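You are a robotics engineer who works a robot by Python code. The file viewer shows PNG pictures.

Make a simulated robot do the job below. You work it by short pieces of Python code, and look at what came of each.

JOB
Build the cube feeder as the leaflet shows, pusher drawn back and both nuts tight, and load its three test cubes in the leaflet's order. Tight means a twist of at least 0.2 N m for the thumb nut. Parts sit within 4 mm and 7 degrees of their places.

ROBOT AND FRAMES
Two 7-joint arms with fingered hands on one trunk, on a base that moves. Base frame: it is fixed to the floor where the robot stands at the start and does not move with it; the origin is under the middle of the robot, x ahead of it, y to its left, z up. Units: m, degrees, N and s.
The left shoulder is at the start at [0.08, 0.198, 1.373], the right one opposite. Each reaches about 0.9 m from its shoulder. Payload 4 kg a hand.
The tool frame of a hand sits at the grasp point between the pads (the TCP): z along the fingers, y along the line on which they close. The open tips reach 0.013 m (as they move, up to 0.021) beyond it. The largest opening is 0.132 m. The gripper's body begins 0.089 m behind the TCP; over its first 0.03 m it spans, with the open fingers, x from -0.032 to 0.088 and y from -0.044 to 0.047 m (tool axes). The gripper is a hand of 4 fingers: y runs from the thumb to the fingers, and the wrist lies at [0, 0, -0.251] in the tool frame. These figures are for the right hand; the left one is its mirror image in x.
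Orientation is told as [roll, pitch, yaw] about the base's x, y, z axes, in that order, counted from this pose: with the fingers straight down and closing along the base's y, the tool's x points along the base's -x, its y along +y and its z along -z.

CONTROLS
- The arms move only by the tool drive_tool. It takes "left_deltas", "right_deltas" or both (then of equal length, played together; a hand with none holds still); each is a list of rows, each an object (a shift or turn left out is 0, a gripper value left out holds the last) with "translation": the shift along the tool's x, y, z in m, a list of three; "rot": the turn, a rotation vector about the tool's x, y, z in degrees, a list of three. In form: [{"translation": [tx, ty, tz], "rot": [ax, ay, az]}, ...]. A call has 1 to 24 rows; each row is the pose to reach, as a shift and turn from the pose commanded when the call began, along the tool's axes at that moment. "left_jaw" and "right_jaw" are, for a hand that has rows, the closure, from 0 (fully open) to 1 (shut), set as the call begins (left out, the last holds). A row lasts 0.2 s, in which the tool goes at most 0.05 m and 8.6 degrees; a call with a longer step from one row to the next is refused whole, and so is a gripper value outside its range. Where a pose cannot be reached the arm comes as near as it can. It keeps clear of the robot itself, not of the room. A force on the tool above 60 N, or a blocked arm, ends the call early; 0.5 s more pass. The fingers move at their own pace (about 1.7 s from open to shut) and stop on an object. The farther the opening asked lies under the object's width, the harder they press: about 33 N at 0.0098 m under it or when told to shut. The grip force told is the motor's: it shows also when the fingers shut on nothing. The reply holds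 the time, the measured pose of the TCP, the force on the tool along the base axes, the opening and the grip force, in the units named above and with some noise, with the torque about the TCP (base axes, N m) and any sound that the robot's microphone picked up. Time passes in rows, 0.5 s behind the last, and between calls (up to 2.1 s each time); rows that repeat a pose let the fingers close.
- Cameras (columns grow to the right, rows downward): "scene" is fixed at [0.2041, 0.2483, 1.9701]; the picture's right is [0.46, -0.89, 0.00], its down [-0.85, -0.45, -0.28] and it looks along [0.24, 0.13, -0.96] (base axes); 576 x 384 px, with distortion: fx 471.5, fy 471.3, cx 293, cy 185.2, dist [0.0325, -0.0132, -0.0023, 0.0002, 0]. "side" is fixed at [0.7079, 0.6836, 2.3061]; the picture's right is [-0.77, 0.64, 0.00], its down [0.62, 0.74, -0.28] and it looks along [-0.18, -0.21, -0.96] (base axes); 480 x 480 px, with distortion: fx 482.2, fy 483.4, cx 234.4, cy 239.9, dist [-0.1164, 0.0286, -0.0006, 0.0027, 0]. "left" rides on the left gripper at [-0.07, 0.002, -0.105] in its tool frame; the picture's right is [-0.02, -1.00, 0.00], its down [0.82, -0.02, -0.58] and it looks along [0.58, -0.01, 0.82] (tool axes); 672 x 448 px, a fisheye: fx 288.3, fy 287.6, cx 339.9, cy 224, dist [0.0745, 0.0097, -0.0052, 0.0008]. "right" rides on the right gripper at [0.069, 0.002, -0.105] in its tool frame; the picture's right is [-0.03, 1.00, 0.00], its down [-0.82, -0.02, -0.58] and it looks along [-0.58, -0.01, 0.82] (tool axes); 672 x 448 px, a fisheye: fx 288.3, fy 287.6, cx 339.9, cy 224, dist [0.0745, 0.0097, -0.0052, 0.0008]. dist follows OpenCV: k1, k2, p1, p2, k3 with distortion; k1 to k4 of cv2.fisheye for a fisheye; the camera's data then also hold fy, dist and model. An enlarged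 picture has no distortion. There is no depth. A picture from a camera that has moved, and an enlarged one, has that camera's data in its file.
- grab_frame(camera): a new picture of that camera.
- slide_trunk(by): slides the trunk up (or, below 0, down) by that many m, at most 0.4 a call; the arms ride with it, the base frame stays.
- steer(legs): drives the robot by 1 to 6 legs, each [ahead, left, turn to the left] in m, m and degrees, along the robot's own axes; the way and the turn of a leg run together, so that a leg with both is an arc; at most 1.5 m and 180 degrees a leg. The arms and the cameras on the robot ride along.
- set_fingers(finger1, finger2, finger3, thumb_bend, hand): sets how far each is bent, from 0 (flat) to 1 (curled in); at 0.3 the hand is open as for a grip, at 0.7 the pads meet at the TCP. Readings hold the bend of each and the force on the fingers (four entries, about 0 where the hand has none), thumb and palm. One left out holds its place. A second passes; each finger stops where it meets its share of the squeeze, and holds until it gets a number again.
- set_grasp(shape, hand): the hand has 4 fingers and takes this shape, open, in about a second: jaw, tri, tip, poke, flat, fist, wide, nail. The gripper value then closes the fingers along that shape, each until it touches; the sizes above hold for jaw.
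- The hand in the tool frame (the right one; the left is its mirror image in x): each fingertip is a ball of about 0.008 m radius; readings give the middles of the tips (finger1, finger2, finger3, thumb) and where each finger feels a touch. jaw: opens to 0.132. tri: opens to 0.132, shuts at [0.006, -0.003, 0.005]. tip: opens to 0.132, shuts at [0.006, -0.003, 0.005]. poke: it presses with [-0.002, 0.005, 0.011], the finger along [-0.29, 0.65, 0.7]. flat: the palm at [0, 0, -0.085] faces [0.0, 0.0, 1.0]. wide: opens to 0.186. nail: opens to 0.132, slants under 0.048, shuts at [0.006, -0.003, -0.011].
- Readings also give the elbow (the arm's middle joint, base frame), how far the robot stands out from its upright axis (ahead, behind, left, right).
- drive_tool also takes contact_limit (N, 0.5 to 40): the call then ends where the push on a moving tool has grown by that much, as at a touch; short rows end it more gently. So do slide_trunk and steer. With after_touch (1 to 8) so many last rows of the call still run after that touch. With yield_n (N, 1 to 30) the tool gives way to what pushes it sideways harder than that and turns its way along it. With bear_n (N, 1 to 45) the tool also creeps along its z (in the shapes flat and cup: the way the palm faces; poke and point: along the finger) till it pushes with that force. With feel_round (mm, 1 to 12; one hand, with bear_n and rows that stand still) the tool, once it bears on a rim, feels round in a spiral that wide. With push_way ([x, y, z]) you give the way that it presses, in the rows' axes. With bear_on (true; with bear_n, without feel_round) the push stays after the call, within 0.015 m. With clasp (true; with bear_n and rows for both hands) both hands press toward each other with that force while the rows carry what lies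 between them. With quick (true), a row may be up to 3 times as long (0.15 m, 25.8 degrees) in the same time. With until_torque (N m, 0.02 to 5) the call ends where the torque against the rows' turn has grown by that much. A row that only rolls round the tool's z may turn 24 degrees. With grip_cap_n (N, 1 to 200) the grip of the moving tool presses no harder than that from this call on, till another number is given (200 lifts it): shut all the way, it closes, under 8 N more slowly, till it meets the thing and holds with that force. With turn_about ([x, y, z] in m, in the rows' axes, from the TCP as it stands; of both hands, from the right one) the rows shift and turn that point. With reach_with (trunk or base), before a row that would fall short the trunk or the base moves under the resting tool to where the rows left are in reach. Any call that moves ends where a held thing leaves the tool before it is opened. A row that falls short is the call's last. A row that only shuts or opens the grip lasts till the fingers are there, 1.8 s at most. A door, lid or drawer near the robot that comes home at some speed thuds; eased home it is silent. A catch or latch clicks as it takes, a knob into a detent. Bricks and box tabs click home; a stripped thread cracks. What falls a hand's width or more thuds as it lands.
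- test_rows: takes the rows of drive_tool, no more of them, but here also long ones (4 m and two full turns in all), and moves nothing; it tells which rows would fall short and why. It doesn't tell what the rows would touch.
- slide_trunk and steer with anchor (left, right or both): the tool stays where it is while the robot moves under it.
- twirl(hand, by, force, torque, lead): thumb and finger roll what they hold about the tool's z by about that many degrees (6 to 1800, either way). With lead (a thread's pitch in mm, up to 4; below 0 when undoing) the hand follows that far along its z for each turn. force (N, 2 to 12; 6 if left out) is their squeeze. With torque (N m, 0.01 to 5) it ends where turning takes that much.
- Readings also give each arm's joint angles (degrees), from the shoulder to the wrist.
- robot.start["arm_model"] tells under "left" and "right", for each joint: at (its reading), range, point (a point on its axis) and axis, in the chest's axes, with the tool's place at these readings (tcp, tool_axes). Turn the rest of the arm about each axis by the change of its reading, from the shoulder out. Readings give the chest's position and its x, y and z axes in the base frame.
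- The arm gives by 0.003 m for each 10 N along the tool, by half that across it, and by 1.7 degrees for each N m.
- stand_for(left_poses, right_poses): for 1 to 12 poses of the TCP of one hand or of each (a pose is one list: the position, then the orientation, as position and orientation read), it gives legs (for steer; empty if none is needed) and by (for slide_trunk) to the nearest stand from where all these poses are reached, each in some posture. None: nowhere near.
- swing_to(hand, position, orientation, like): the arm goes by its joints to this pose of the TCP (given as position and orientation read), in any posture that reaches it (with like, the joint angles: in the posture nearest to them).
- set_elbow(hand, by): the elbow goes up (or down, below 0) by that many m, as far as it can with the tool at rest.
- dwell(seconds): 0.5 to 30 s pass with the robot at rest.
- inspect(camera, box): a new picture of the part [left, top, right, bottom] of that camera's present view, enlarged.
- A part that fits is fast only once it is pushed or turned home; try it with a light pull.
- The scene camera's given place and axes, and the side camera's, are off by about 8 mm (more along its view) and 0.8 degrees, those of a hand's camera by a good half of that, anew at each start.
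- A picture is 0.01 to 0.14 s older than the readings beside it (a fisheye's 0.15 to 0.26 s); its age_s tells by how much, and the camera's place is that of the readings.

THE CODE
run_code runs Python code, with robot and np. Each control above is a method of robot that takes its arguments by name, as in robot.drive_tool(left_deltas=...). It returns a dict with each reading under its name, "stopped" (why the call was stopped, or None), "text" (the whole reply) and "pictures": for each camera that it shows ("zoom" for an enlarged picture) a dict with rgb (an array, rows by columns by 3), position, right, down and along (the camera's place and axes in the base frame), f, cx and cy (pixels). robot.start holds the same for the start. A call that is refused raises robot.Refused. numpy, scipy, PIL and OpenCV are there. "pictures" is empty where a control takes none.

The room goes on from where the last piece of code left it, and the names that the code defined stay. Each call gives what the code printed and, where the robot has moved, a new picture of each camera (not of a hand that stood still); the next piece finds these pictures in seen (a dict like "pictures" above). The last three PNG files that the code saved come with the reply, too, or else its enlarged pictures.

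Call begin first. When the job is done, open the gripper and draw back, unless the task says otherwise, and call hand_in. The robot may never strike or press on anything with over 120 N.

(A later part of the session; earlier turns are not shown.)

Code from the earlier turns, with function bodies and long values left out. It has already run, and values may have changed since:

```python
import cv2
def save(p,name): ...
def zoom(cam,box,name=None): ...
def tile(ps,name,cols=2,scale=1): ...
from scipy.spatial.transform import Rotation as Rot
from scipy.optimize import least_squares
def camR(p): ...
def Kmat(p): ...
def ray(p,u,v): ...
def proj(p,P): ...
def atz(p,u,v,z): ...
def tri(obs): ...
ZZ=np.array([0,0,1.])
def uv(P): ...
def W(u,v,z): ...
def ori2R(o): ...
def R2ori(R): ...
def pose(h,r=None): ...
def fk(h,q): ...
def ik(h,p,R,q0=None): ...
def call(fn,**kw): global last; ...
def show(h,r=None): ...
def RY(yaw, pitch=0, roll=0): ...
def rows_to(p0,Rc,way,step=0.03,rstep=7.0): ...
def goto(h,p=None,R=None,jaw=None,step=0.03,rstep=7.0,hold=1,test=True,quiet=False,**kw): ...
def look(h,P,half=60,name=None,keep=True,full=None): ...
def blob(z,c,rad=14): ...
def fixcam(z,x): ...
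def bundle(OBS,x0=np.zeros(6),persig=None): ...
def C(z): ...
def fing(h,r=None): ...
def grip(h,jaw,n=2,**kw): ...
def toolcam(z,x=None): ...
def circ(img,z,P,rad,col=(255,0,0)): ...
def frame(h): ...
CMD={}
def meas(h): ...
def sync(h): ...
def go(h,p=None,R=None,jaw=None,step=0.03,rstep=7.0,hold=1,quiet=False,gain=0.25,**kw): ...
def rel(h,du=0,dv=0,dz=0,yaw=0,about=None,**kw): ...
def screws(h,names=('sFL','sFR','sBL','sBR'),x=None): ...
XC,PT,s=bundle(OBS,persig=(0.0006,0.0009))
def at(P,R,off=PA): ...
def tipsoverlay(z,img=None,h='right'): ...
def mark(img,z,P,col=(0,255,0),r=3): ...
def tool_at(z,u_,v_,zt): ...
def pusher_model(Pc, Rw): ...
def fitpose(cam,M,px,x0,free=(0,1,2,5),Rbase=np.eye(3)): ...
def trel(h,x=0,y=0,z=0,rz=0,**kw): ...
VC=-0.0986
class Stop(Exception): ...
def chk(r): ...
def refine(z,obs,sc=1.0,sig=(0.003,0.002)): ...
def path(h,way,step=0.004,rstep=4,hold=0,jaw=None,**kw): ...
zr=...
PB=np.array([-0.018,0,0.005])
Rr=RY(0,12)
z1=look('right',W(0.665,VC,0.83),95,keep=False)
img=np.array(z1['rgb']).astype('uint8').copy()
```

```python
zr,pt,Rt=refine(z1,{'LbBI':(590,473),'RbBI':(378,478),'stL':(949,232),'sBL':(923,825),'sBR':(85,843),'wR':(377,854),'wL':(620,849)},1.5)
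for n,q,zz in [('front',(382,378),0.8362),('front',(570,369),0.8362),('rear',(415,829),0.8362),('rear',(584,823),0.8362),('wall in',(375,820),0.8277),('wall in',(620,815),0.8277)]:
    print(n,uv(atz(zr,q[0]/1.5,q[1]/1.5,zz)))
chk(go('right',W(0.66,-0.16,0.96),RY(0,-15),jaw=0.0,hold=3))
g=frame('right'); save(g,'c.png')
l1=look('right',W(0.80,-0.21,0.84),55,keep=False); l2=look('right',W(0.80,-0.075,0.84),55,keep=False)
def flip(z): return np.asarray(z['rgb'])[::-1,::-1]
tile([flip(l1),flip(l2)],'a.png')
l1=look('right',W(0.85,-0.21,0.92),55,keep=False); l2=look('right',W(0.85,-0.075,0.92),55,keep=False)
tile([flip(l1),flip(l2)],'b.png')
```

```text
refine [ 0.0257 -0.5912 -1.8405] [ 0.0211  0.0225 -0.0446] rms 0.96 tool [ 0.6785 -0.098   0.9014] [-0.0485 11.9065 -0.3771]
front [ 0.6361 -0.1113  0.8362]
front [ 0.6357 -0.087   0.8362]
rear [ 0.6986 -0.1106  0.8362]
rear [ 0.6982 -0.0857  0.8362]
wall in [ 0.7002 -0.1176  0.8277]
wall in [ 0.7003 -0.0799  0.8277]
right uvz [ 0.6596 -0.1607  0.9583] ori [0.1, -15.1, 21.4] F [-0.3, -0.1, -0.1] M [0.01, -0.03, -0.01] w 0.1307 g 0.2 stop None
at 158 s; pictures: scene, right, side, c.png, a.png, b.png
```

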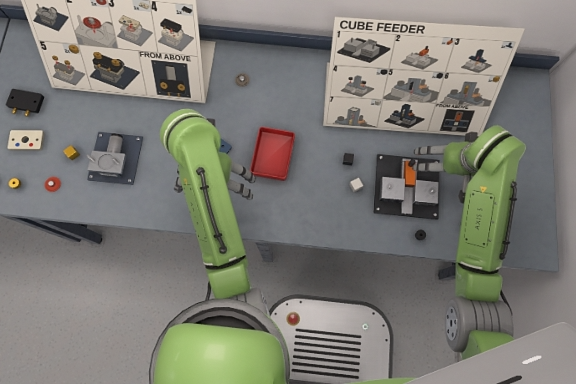

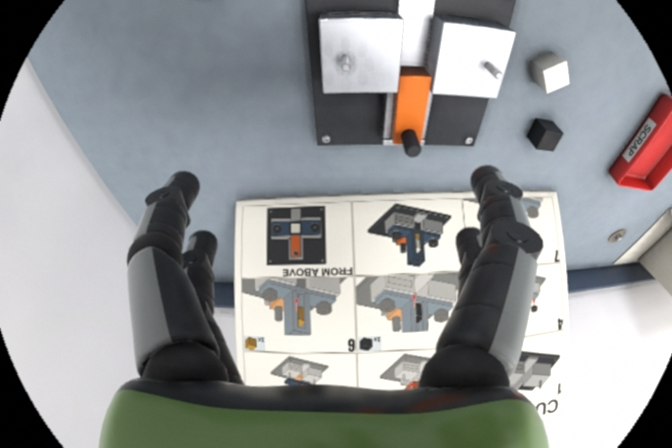

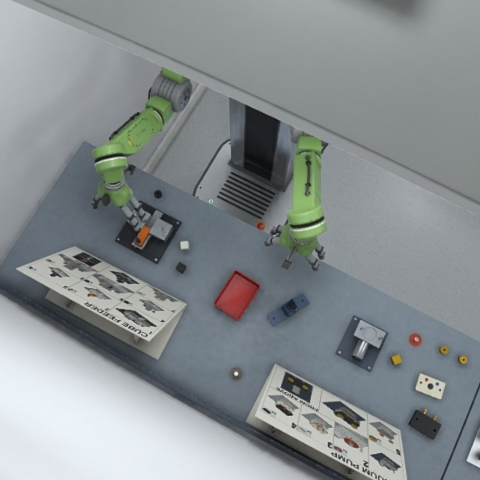

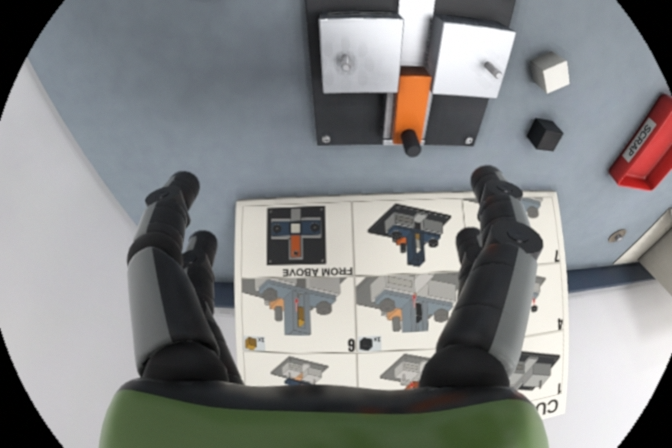

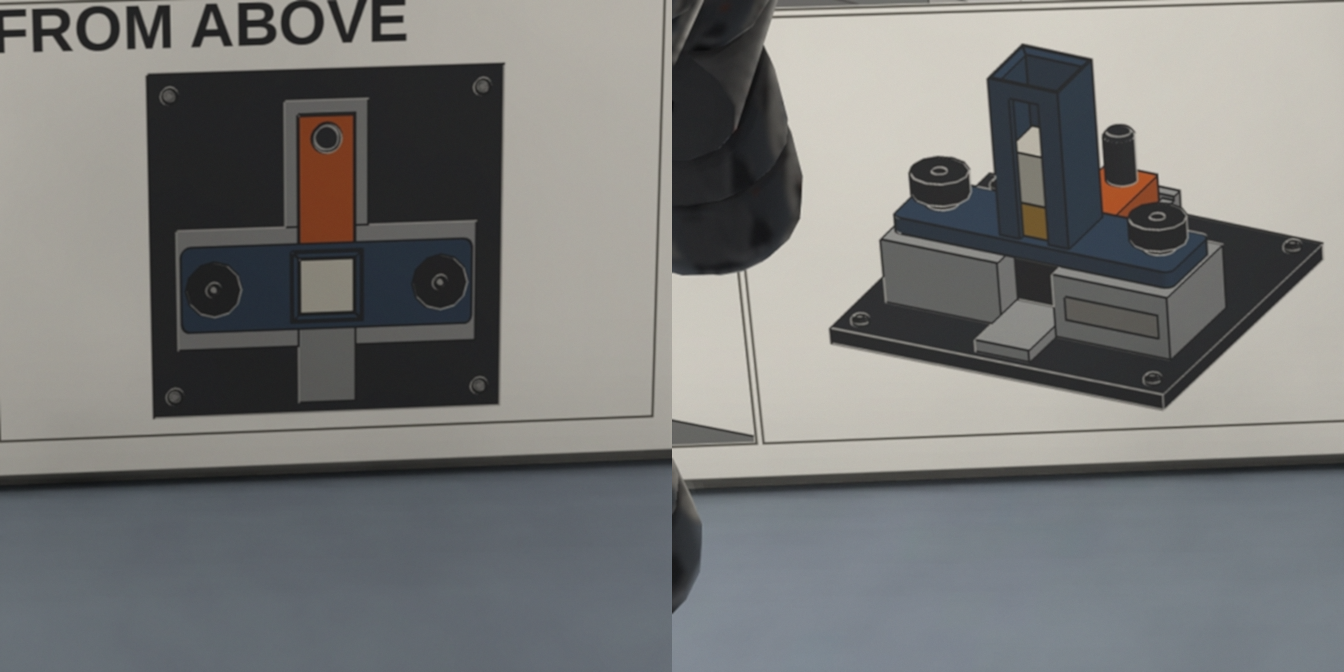

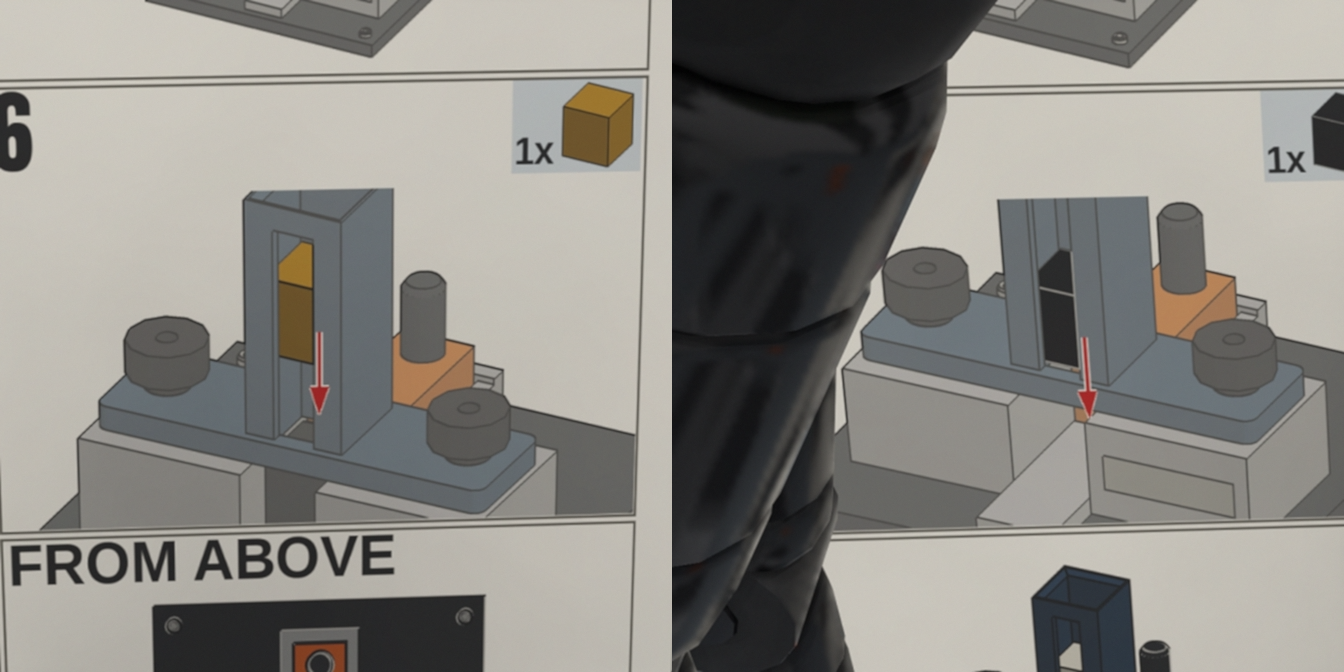

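```python
Rr=RY(0,12)
chk(go('right',at(W(0.664,VC,0.90),Rr,PB),Rr,jaw=0.99,hold=4,grip_cap_n=10))
chk(go('right',at(W(0.664,VC,0.8485),Rr,PB),Rr,step=0.006,hold=2,contact_limit=4)); fing('right')
pm,_=meas('right'); print(uv(pm),uv(CMD['right'][0]))
r=rel('right',du=0.6603-uv((pm+CMD['right'][0])/2)[0],step=0.002,hold=2,contact_limit=3)
rel('right',du=-0.008,step=0.004,quiet=True); rel('right',dz=0.04,step=0.015,quiet=True)
chk(go('right',W(0.68,VC,0.90),RY(0,12),jaw=0.3,hold=4,grip_cap_n=200))
z1=look('right',W(0.665,VC,0.83),95,keep=False); img=np.array(z1['rgb']).astype('uint8').copy()
tile([img],'a.png',1,1.5)
zoom('side',[340,300,480,480],'b.png');
```

```text
OFF by [-0.4907  3.7601  1.5619] [ 0.1082 -0.1386 -0.1112]
right uvz [ 0.647  -0.0948  0.9104] ori [0.0, 11.9, 21.4] F [-0.6, 0.5, -0.5] M [0.0, -0.02, -0.03] w 0.0883 g 0.1 stop None
right uvz [ 0.6473 -0.0978  0.8582] ori [0.0, 12.0, 21.4] F [-0.2, 0.0, 0.1] M [0.03, 0.0, 0.0] w 0.0 g 0.1 stop None
  shape tip w 0.0 g 0.1 bend [0.71, 0.71, 0.69, 0.69] ff [0.1, 0.0, 0.1, 0.1, 0.0, 0.1] tips [[0.018, 0.005, 0.0054], [-0.0178, 0.0057, 0.0063], [-0.0174, -0.0098, 0.0058], [0.0182, -0.0095, 0.0058]]
[ 0.6469 -0.0982  0.8581] [ 0.6473 -0.0985  0.8574]
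right uvz [ 0.6608 -0.0988  0.8577] ori [0.0, 12.0, 21.4] F [0.2, -0.8, -0.1] M [-0.01, 0.0, -0.03] w 0.0 g 9.8 stop None
right uvz [ 0.6804 -0.0985  0.8998] ori [0.0, 12.0, 21.4] F [-0.2, -0.7, -0.1] M [0.01, -0.01, 0.02] w 0.0895 g 0.0 stop None
at 168 s; pictures: scene, right, side, a.png, b.png
```

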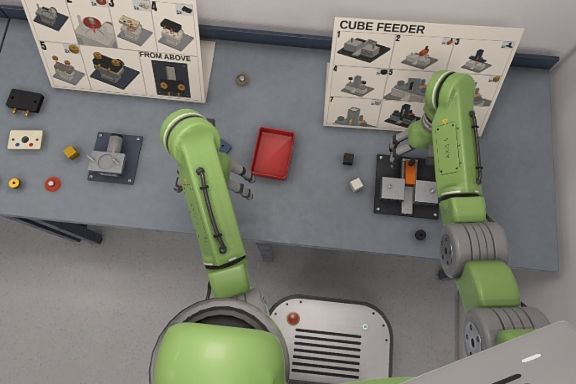

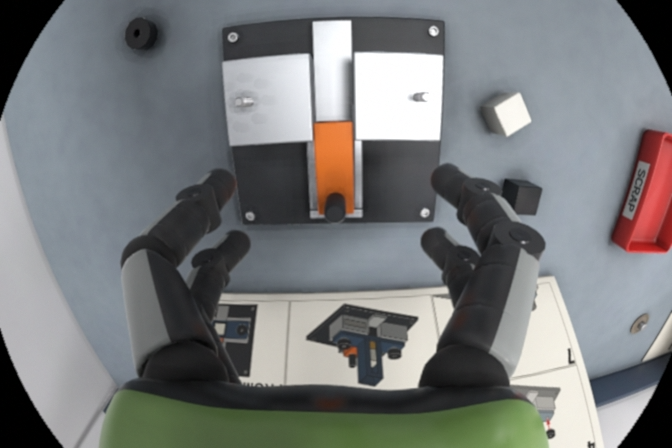

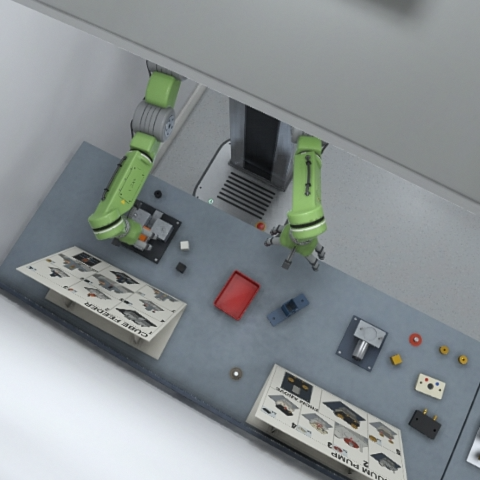

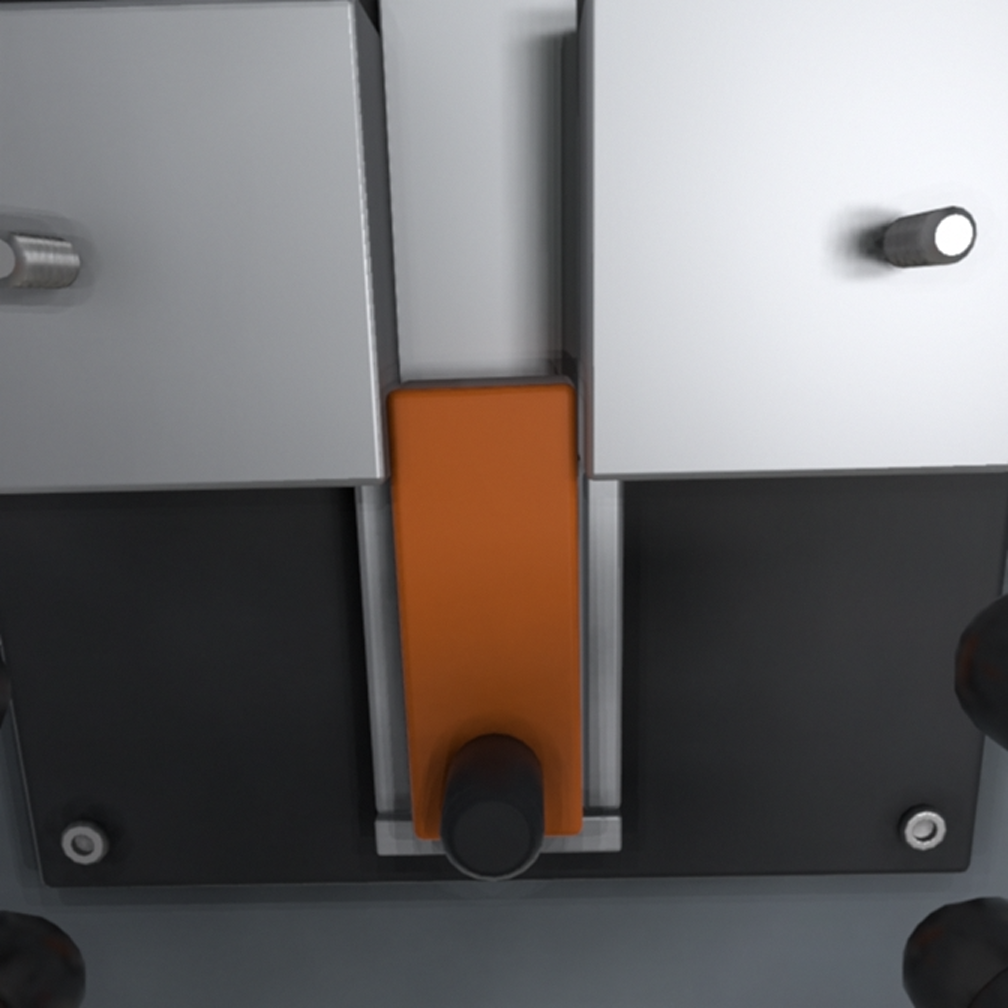

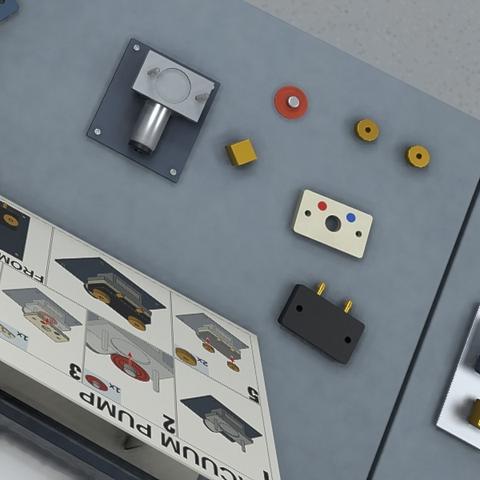

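```python
chk(go('right',W(0.58,-0.10,1.0),RY(0),jaw=0.0))
r=call('steer',legs=[[0,0.42,0]]); print(r['stopped'],r['robot x, y, heading'],uv(r['robot x, y, heading'][:2]+[0]))
call('dwell',seconds=2); sync('right'); show('right'); show('left')
```

```text
OFF by [ 1.2651  0.0138 -2.7748] [-0.0098 -0.2413 -0.229 ]
right uvz [ 0.5816 -0.0999  0.9974] ori [0.0, -0.2, 21.3] F [0.1, -0.5, 0.2] M [0.04, 0.02, -0.01] w 0.1312 g 0.0 stop None
None [-0.0336, 0.4735, 21.4] [0.1423 0.4529 0.    ]
right uvz [0.582  0.3244 0.9979] ori [-0.1, -0.2, 21.1] F [0.6, 0.1, -0.5] M [-0.03, 0.0, 0.02] w 0.1312 g 0.1 stop None
left uvz [0.5358 0.7776 1.0267] ori [-0.1, 0.1, 21.3] F [-0.2, -0.2, -0.1] M [0.02, -0.03, 0.0] w 0.1317 g 0.1 stop None
at 175 s; pictures: scene, right, left, side
```

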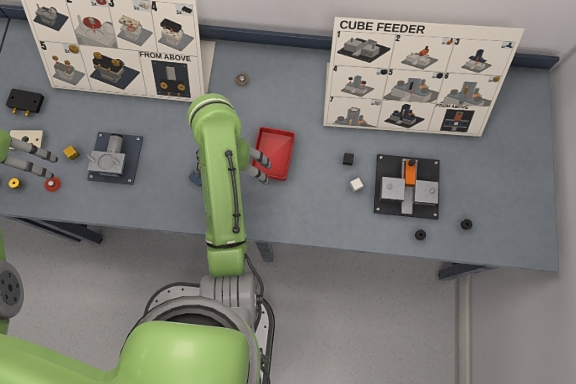

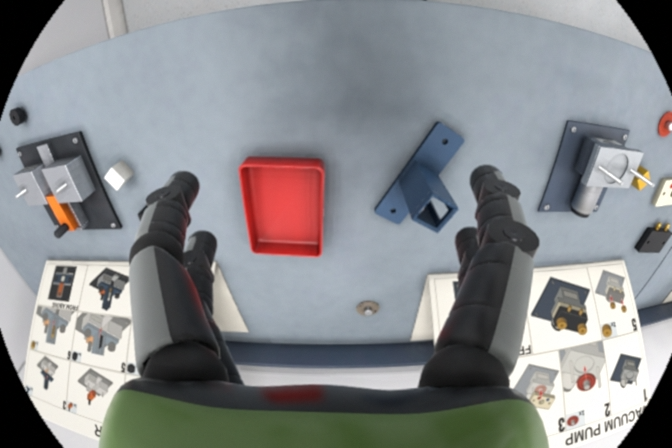

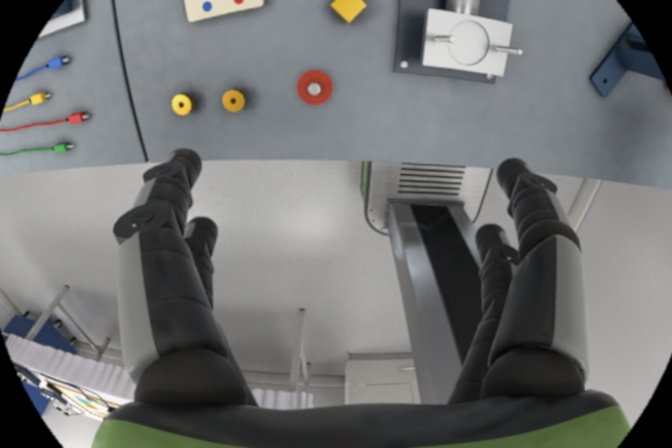

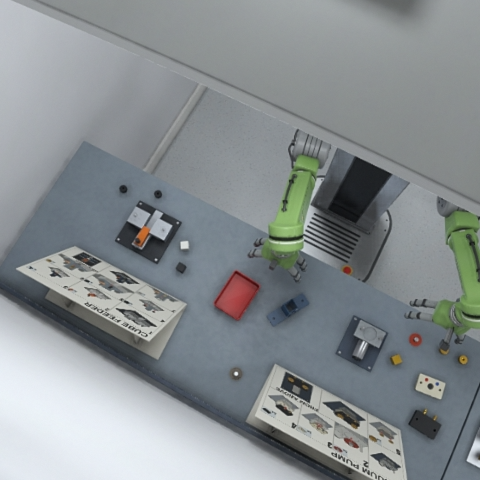

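```python
g=C(frame('right')); h1=uv(atz(g,393,211,0.808)); h2=uv(atz(g,445,141,0.808)); print(h1,h2)
mc=(h1+h2)/2; d=h2-h1; ma=np.degrees(np.arctan2(d[1],d[0]))-90; print(mc,ma,np.linalg.norm(d))
MC=W(mc[0],mc[1],0.84)
R=RY(ma); chk(go('right',at(MC+ZZ*0.10,R),R,hold=3)); m1=look('right',MC,110,'a.png',keep=False)
R=RY(ma+110); chk(go('right',at(MC+ZZ*0.11,R,np.array([-0.01,0,0])),R,hold=3)); m2=look('right',MC,110,'b.png',keep=False)
```

```text
[0.6999 0.3894 0.808 ] [0.6084 0.4421 0.808 ]
[0.6542 0.4158 0.808 ] 60.07766736385673 0.10558285051020284
right uvz [0.6626 0.4308 0.9448] ori [0.1, -0.1, 81.3] F [-0.3, 0.8, -0.4] M [-0.02, -0.01, 0.0] w 0.1312 g 0.1 stop None
right uvz [0.6631 0.4131 0.9488] ori [0.0, 0.2, -168.3] F [-0.2, -0.9, -0.2] M [-0.01, -0.01, -0.04] w 0.1312 g 0.1 stop None
at 181 s; pictures: scene, right, side, a.png, b.png
```

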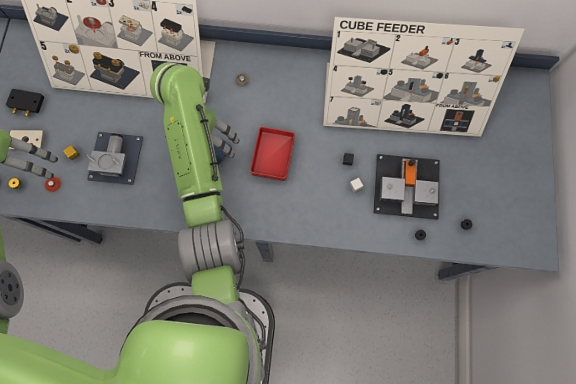

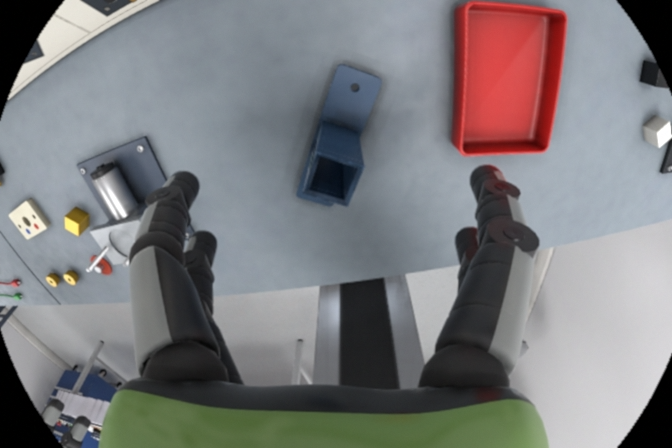

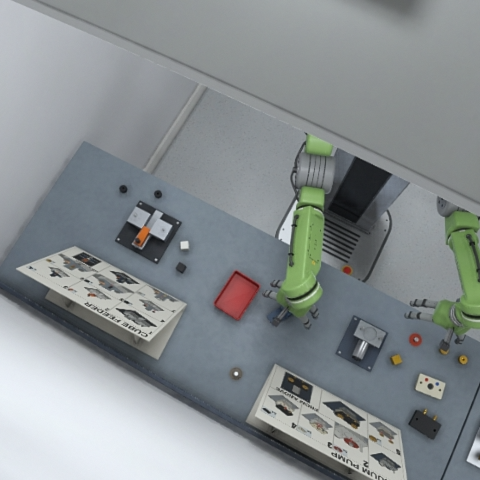

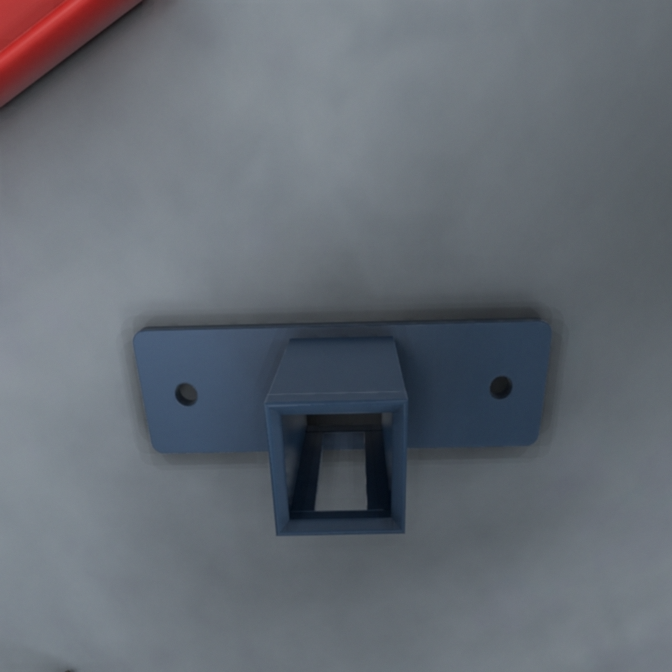

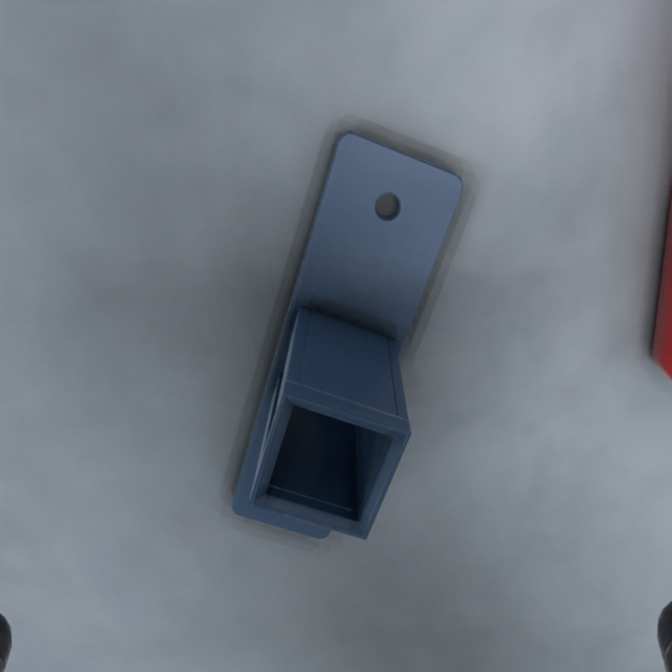

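```python
A,B=C(m1),C(m2); MG={}
for n,a,b in [('NL',(264,404),(411,431)),('FL',(276,535),(286,392)),('NR',(407,402),(365,539)),('FR',(405,532),(250,503)),('h1',(186.5,394),(387,206)),('bNL',(290,339),(394,337))]:
    P,e=tri([(A,*a),(B,*b)]); MG[n]=P; print(n,uv(P),e)
zt=np.mean([MG[k][2] for k in ['NL','FL','NR','FR']]); zp=MG['h1'][2]
tt=np.array([atz(A,*q,zt) for q in [(264,404),(407,402),(405,532),(276,535)]]); print([np.linalg.norm(tt[i]-tt[(i+1)%4]) for i in range(4)],uv(tt.mean(0)))
ti=np.array([atz(A,*q,zt-0.004) for q in [(278,414),(393,412),(391,510),(289,513)]]); print([np.linalg.norm(ti[i]-ti[(i+1)%4]) for i in range(4)],uv(ti.mean(0)))
H1,H2=atz(A,186.5,394,zp),atz(A,501,387.5,zp); print(uv(H1),uv(H2),np.linalg.norm(H1-H2),uv((H1+H2)/2), 'hole d',np.linalg.norm(atz(A,175,394,zp)-atz(A,198,394,zp)))
d=uv(H2-H1); print(np.degrees(np.arctan2(d[1],d[0]))-90)
print('plate',np.linalg.norm(atz(A,142,394,zp)-atz(A,546,387,zp)),np.linalg.norm(atz(A,186,329,zp)-atz(A,186,452,zp)))
```

```text
NL [0.6584 0.395  0.8894] [0.0011282968082904248, 0.0011282968082903559]
FL [0.6739 0.4221 0.89  ] [0.001027432476745206, 0.0010274324767452461]
NR [0.6309 0.4112 0.8903] [0.0009437398821399059, 0.0009437398821400256]
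FR [0.6465 0.4384 0.8889] [0.0010006571342560087, 0.0010006571342559643]
h1 [0.6962 0.3914 0.8137] [0.0011805346868208168, 0.001180534686820667]
bNL [0.6582 0.3954 0.8147] [0.0010657997099753013, 0.0010657997099753711]
[np.float64(0.031749322665820444), np.float64(0.031015583762273938), np.float64(0.03193938800516224), np.float64(0.03139708465687328)] [0.6522 0.4177 0.8896]
[np.float64(0.026371295114124744), np.float64(0.02368170626680566), np.float64(0.025389988125932503), np.float64(0.024064843977721524)] [0.6521 0.4173 0.8856]
[0.696  0.3926 0.8137] [0.6084 0.4437 0.8137] 0.1014166183757937 [0.6522 0.4181 0.8137] hole d 0.007441158188585639
59.73473638013846
plate 0.13024118493929412 0.03838279964790615
at 181 s; pictures: none, as the robot has not moved
```

```python
def magmodel(w,H):  # frame like the tool: x toward camera, z down, origin at plate top centre
    return np.array([[0,-0.052,0],[0,0.052,0],[w,-w,0],[w,w,0],[w,-w,-H],[w,w,-H],[-w,w,-H],[-w,-w,-H]])
px=np.array([(186.5,394),(501,387.5),(290,339),(393,337),(264,404),(407,402),(405,532),(276,535)])
tc=toolcam(m1)
def f(y): return (proj(tc,y[:3]+magmodel(y[4],y[5])@Rot.from_euler('z',y[3]).as_matrix().T)-px).ravel()
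s=least_squares(f,[0.018,0,0.137,0,0.016,0.077],x_scale=0.001); print(s.x,np.abs(s.fun).max())
MW,MH=s.x[4:6]
pp,RR=m1['tcp']; mcw=pp+RR@s.x[:3]; print(uv(mcw), uv(A['position']+camR(A)@camR(tc).T@(s.x[:3]-tc['position'])))
H1,H2=atz(A,186.5,394,0.808),atz(A,501,387.5,0.808); mcw=(H1+H2)/2; print(uv(mcw),np.linalg.norm(H1-H2))
R=RY(59.7); 
chk(go('right',at(mcw+ZZ*0.135,R),R,hold=1,jaw=0.5))
chk(go('right',at(mcw+ZZ*0.095,R),R,hold=3)); m3=look('right',mcw+ZZ*0.04,115,'a.png',keep=False); fing('right')
```

```text
[0.0162 0.     0.1365 0.0017 0.0162 0.077 ] 1.1442919924354555
[0.6543 0.4172 0.8082] [0.6532 0.4193 0.8078]
[0.653  0.4193 0.808 ] 0.103858829097301
right uvz [0.6619 0.4357 0.9458] ori [-0.1, 0.0, 81.2] F [0.0, 0.5, -0.1] M [0.0, -0.02, 0.01] w 0.0656 g 0.0 stop None
right uvz [0.6621 0.4366 0.9073] ori [0.0, 0.1, 81.3] F [0.0, 0.4, -0.5] M [0.02, 0.01, -0.01] w 0.0656 g 0.1 stop None
  shape tip w 0.0656 g 0.1 bend [0.5, 0.5, 0.5, 0.5] ff [0.0, 0.1, 0.0, 0.0, 0.0, 0.0] tips [[0.0183, 0.0414, 0.0057], [-0.0179, 0.0412, 0.005], [-0.0186, -0.0413, 0.005], [0.0179, -0.0409, 0.0049]]
at 186 s; pictures: scene, right, side, a.png
```

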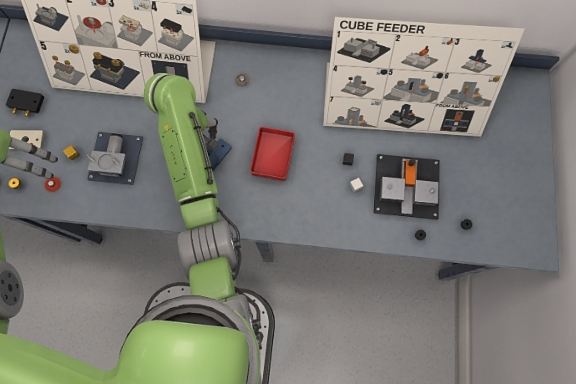

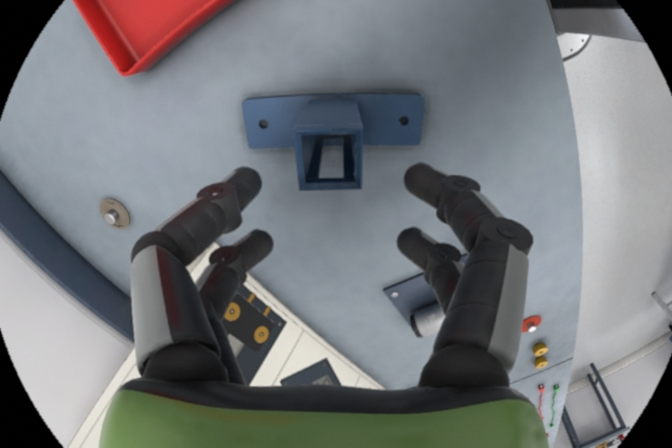

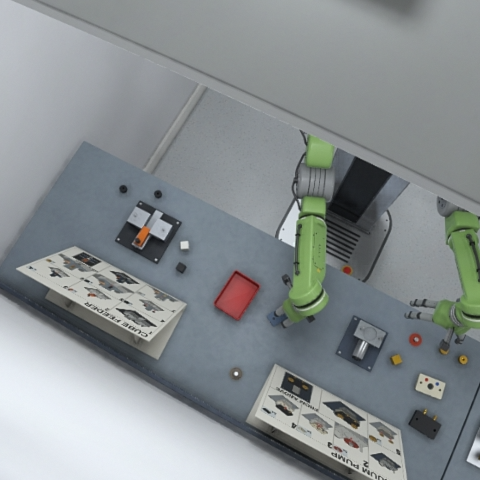

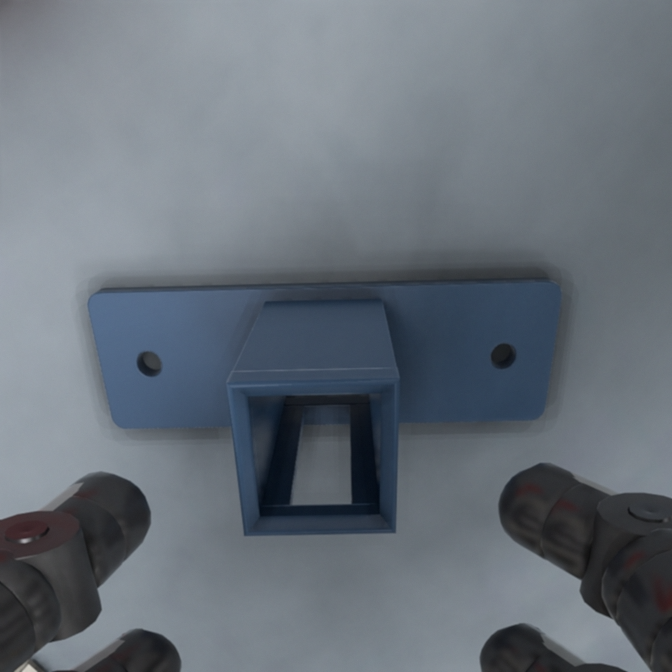

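```python
MM=magmodel(MW,MH)
x=fitpose(toolcam(m3),MM,[(149.5,363.5),(503,356),(265,302),(383,300),(227,382),(399,379),(396,532),(244,535)],[0.018,0,0.1,0,0,0])
dzz=x[2]-0.060
chk(trel('right',x[0]-0.018,x[1],dzz,x[5],step=0.012,hold=3))
r=chk(grip('right',0.72,n=2,grip_cap_n=22))
r=chk(grip('right',1.0,n=3)); show('right'); print(r.get('right_touch'))
r=chk(rel('right',dz=0.012,step=0.004)); fing('right'); print(r.get('right_touch'))
call('dwell',seconds=2); fing('right'); show('right')
m3=look('right',pose('right')[0]+pose('right')[1]@np.array([0.018,0,0.03]),120,'a.png',keep=False)
```

```text
fit mm [ 19.9489  -1.5555 101.4414] deg [0.     0.     0.1269] rms 1.06
right uvz [0.6625 0.4323 0.8675] ori [0.0, 0.1, 81.3] F [-0.1, -0.2, -0.6] M [0.0, 0.01, -0.02] w 0.0656 g 0.1 stop None
  shape tip w 0.0378 g 0.1 bend [0.58, 0.59, 0.59, 0.58] ff [0.0, 0.1, 0.0, 0.0, 0.0, 0.0] tips [[0.0183, 0.0277, 0.0067], [-0.0181, 0.0259, 0.0053], [-0.018, -0.027, 0.0049], [0.0179, -0.0274, 0.0049]]
  shape tip w 0.0248 g 0.0 bend [0.6, 0.68, 0.67, 0.6] ff [0.3, 0.1, 0.2, 0.0, 0.3, 0.1] tips [[0.0184, 0.0252, 0.0052], [-0.0181, 0.0108, 0.0053], [-0.0183, -0.0139, 0.0051], [0.0177, -0.0242, 0.0046]]
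right uvz [0.6626 0.4324 0.8675] ori [0.0, 0.1, 81.3] F [0.0, 0.8, -0.1] M [0.01, 0.03, -0.01] w 0.0248 g 0.0 stop None
None
right uvz [0.6638 0.4314 0.8788] ori [0.0, 0.1, 81.3] F [-0.5, -0.4, -0.7] M [0.01, -0.01, 0.06] w 0.0193 g 22.0 stop None
  shape tip w 0.0193 g 22.0 bend [0.62, 0.72, 0.71, 0.61] ff [19.7, 0.0, 0.0, 0.0, 19.7, 0.0] tips [[0.0179, 0.0229, 0.0049], [-0.0185, 0.0028, 0.0039], [-0.0178, -0.0062, 0.0033], [0.0179, -0.0207, 0.0036]]
[[0.0182, 0.017, 0.0049], None, None, [0.0171, -0.0171, 0.0035]]
  shape tip w 0.0193 g 21.9 bend [0.62, 0.72, 0.71, 0.61] ff [19.7, 0.0, 0.1, 0.0, 19.8, 0.0] tips [[0.0179, 0.0229, 0.0049], [-0.0185, 0.0028, 0.0039], [-0.0178, -0.0062, 0.0033], [0.0179, -0.0207, 0.0036]]
right uvz [0.6638 0.4315 0.8786] ori [0.0, 0.1, 81.3] F [-0.6, 0.0, -1.1] M [0.02, 0.01, -0.02] w 0.0193 g 21.9 stop None
at 194 s; pictures: scene, right, side, a.png
```

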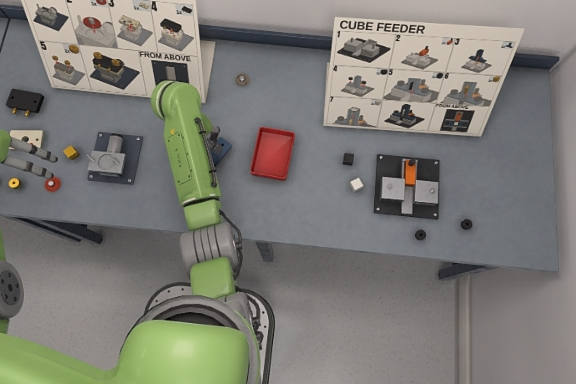

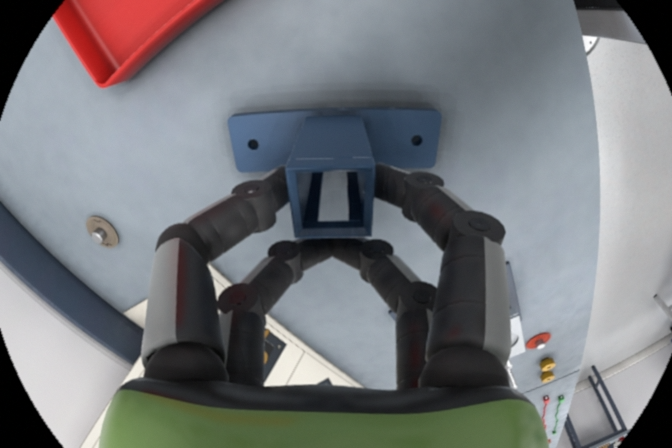

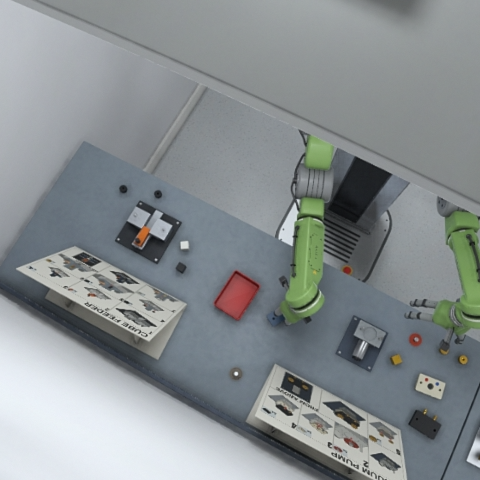

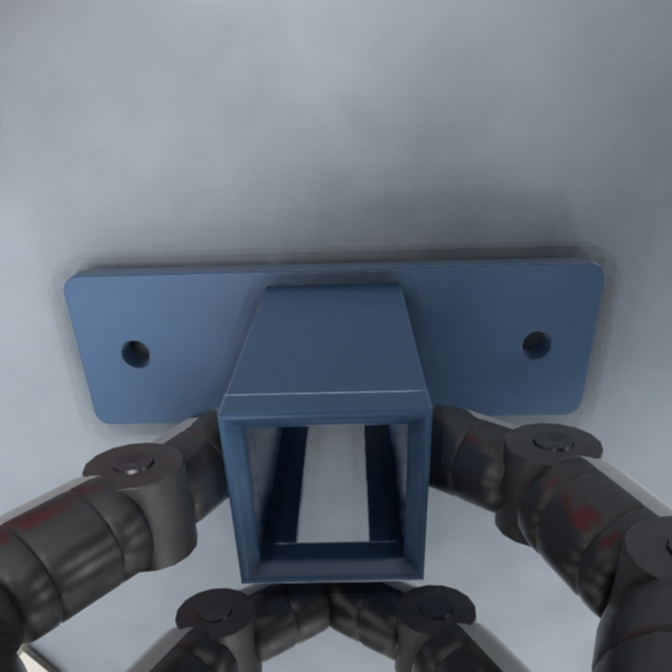

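```python
xm=fitpose(toolcam(m3),MM,[(135.5,354),(537,345),(266,286),(402,284),(219,415),(432,412),(424,579),(241,582)],[0.018,0,0.06,0,0,0],free=range(6))
r=chk(rel('right',dz=0.03,step=0.008)); fing('right')
m4=look('right',pose('right')[0]+pose('right')[1]@np.array([0.018,0,0.03]),120,'a.png',keep=False)
print(m3['cx'],m3['cy'],m4['cx'],m4['cy'])
```

```text
fit mm [16.5786  0.1691 64.8151] deg [ 0.2443 -0.2051  0.1759] rms 0.99
right uvz [0.6629 0.4324 0.91  ] ori [0.0, 0.0, 81.3] F [0.0, -0.2, -0.4] M [-0.02, 0.0, -0.02] w 0.0193 g 22.0 stop None
  shape tip w 0.0193 g 22.0 bend [0.62, 0.72, 0.71, 0.61] ff [19.7, 0.0, 0.0, 0.1, 19.6, 0.0] tips [[0.0179, 0.0229, 0.0049], [-0.0185, 0.0028, 0.0039], [-0.0178, -0.0062, 0.0033], [0.0179, -0.0207, 0.0036]]
348.0 549.1 341.7 551.6
at 195 s; pictures: scene, right, side, a.png
```

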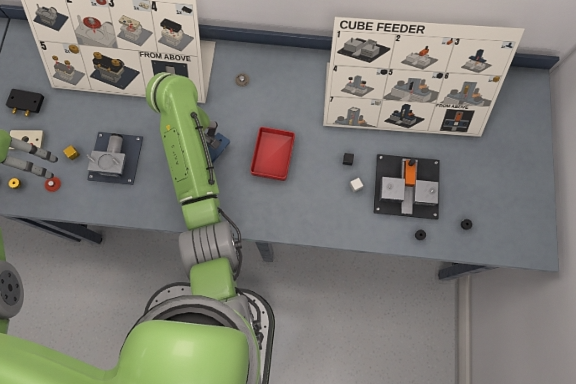

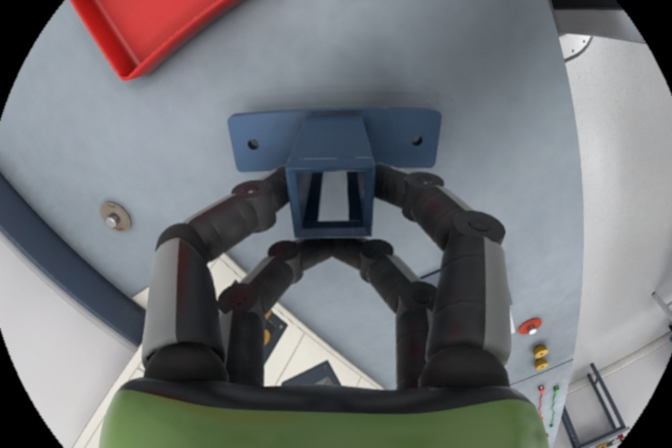

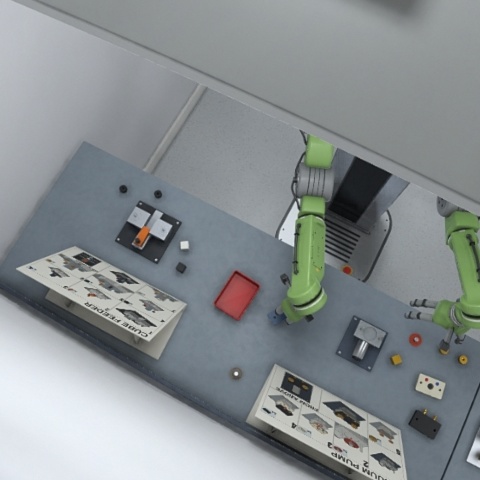

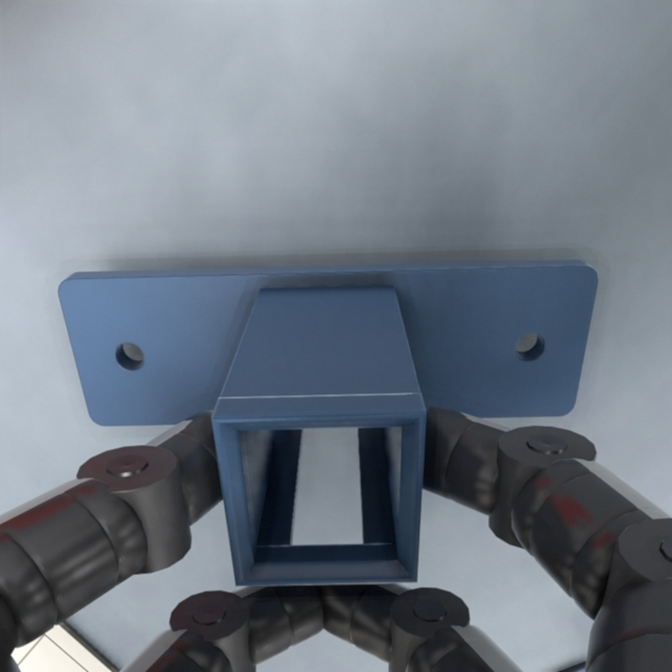

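```python
chk(rel('right',dz=0.065,step=0.015,quiet=True))
chk(go('right',W(0.60,0.325,0.975),RY(180),step=0.015,rstep=5)); fing('right')
r=call('steer',legs=[[0,-0.42,0]],contact_limit=15); print(r['stopped'],r['robot x, y, heading'],uv(r['robot x, y, heading'][:2]+[0]))
call('dwell',seconds=2); sync('right'); show('right'); fing('right')
m4=look('right',pose('right')[0]+pose('right')[1]@np.array([0.018,0,0.05]),120,'a.png',keep=False)
```

```text
right uvz [0.5992 0.3251 0.9744] ori [-0.2, -0.3, -158.5] F [-0.4, 0.2, -1.1] M [0.01, 0.02, -0.01] w 0.0193 g 22.0 stop None
  shape tip w 0.0193 g 22.0 bend [0.62, 0.72, 0.71, 0.61] ff [19.7, 0.0, 0.0, 0.1, 19.7, 0.0] tips [[0.0179, 0.0229, 0.0049], [-0.0185, 0.0028, 0.0039], [-0.0178, -0.0062, 0.0033], [0.0179, -0.0207, 0.0036]]
None [0.1152, 0.0907, 22.1] [0.1404 0.0422 0.    ]
right uvz [ 0.6031 -0.0845  0.9755] ori [-0.1, -0.2, -157.8] F [-0.6, -0.1, -0.6] M [-0.01, 0.03, 0.01] w 0.0193 g 22.1 stop None
  shape tip w 0.0193 g 22.1 bend [0.62, 0.72, 0.71, 0.61] ff [19.7, 0.0, 0.1, 0.1, 19.7, 0.0] tips [[0.0179, 0.0229, 0.0049], [-0.0185, 0.0028, 0.0039], [-0.0178, -0.0062, 0.0033], [0.0179, -0.0207, 0.0036]]
at 213 s; pictures: scene, right, left, side, a.png
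```

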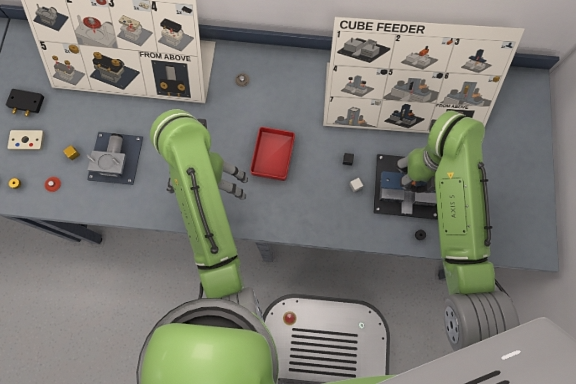

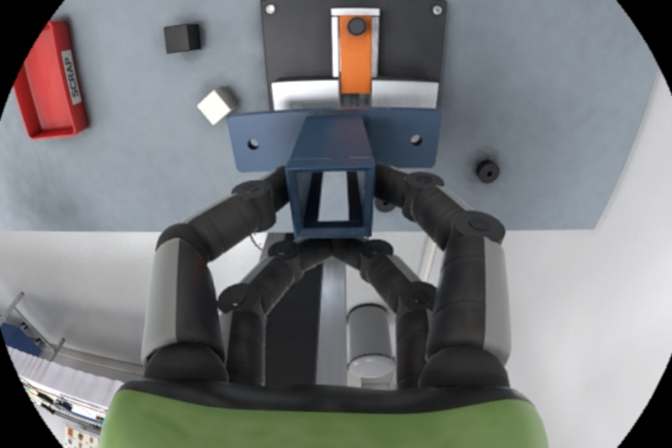

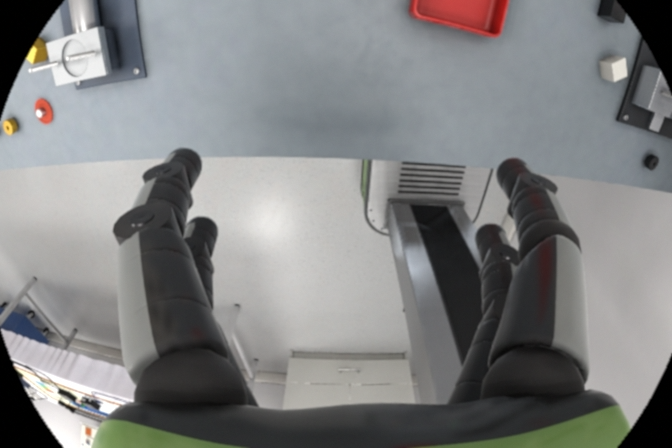

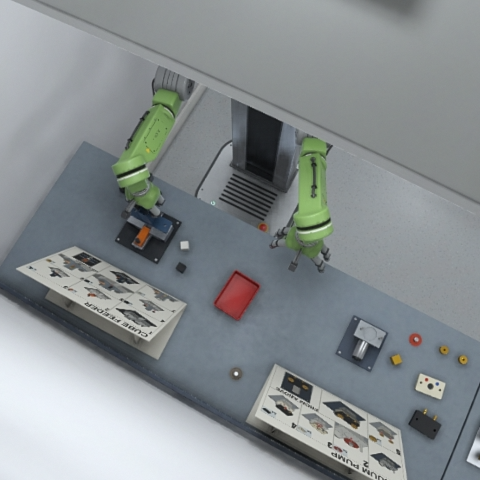

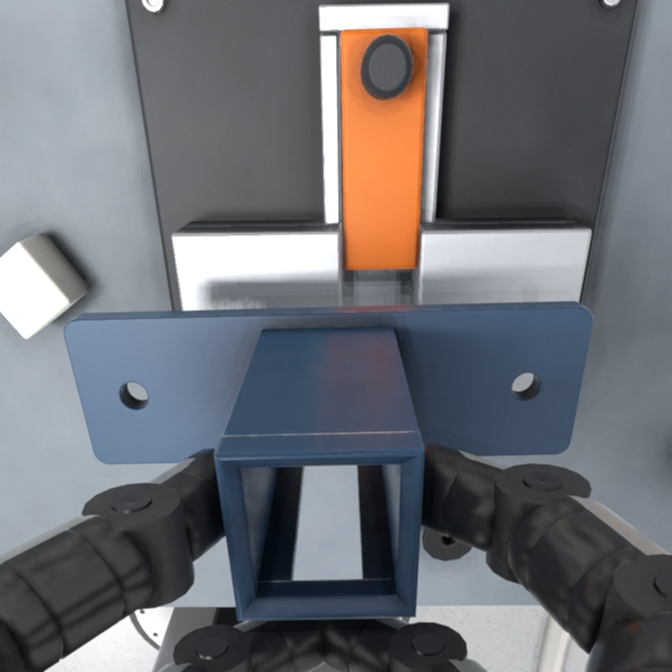

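```python
SC=(PT['stL']+PT['stR'])/2; print(uv(SC))
R=RY(180-0.07+0.17)
chk(go('right',at(SC+ZZ*0.012,R,xm[:3]),R,step=0.01,hold=3)); call('dwell',seconds=1)
m4=look('right',W(0.65,VC,0.85),130,keep=False); img=np.array(m4['rgb']).astype('uint8').copy()
img=cv2.resize(img,None,fx=2,fy=2,interpolation=cv2.INTER_CUBIC)
for k in PT:
    q=proj(C(m4),PT[k])*2+0.5; cv2.circle(img,(int(q[0]*16),int(q[1]*16)),3*16,(0,255,0),1,cv2.LINE_AA,4)
tile([img],'a.png',1)
```

```text
[ 0.6216 -0.0986  0.8598]
right uvz [ 0.6056 -0.0959  0.9368] ori [-0.1, -0.1, -158.3] F [0.0, 0.4, -1.5] M [-0.02, 0.01, -0.02] w 0.0193 g 21.7 stop None
at 215 s; pictures: scene, right, side, a.png
```

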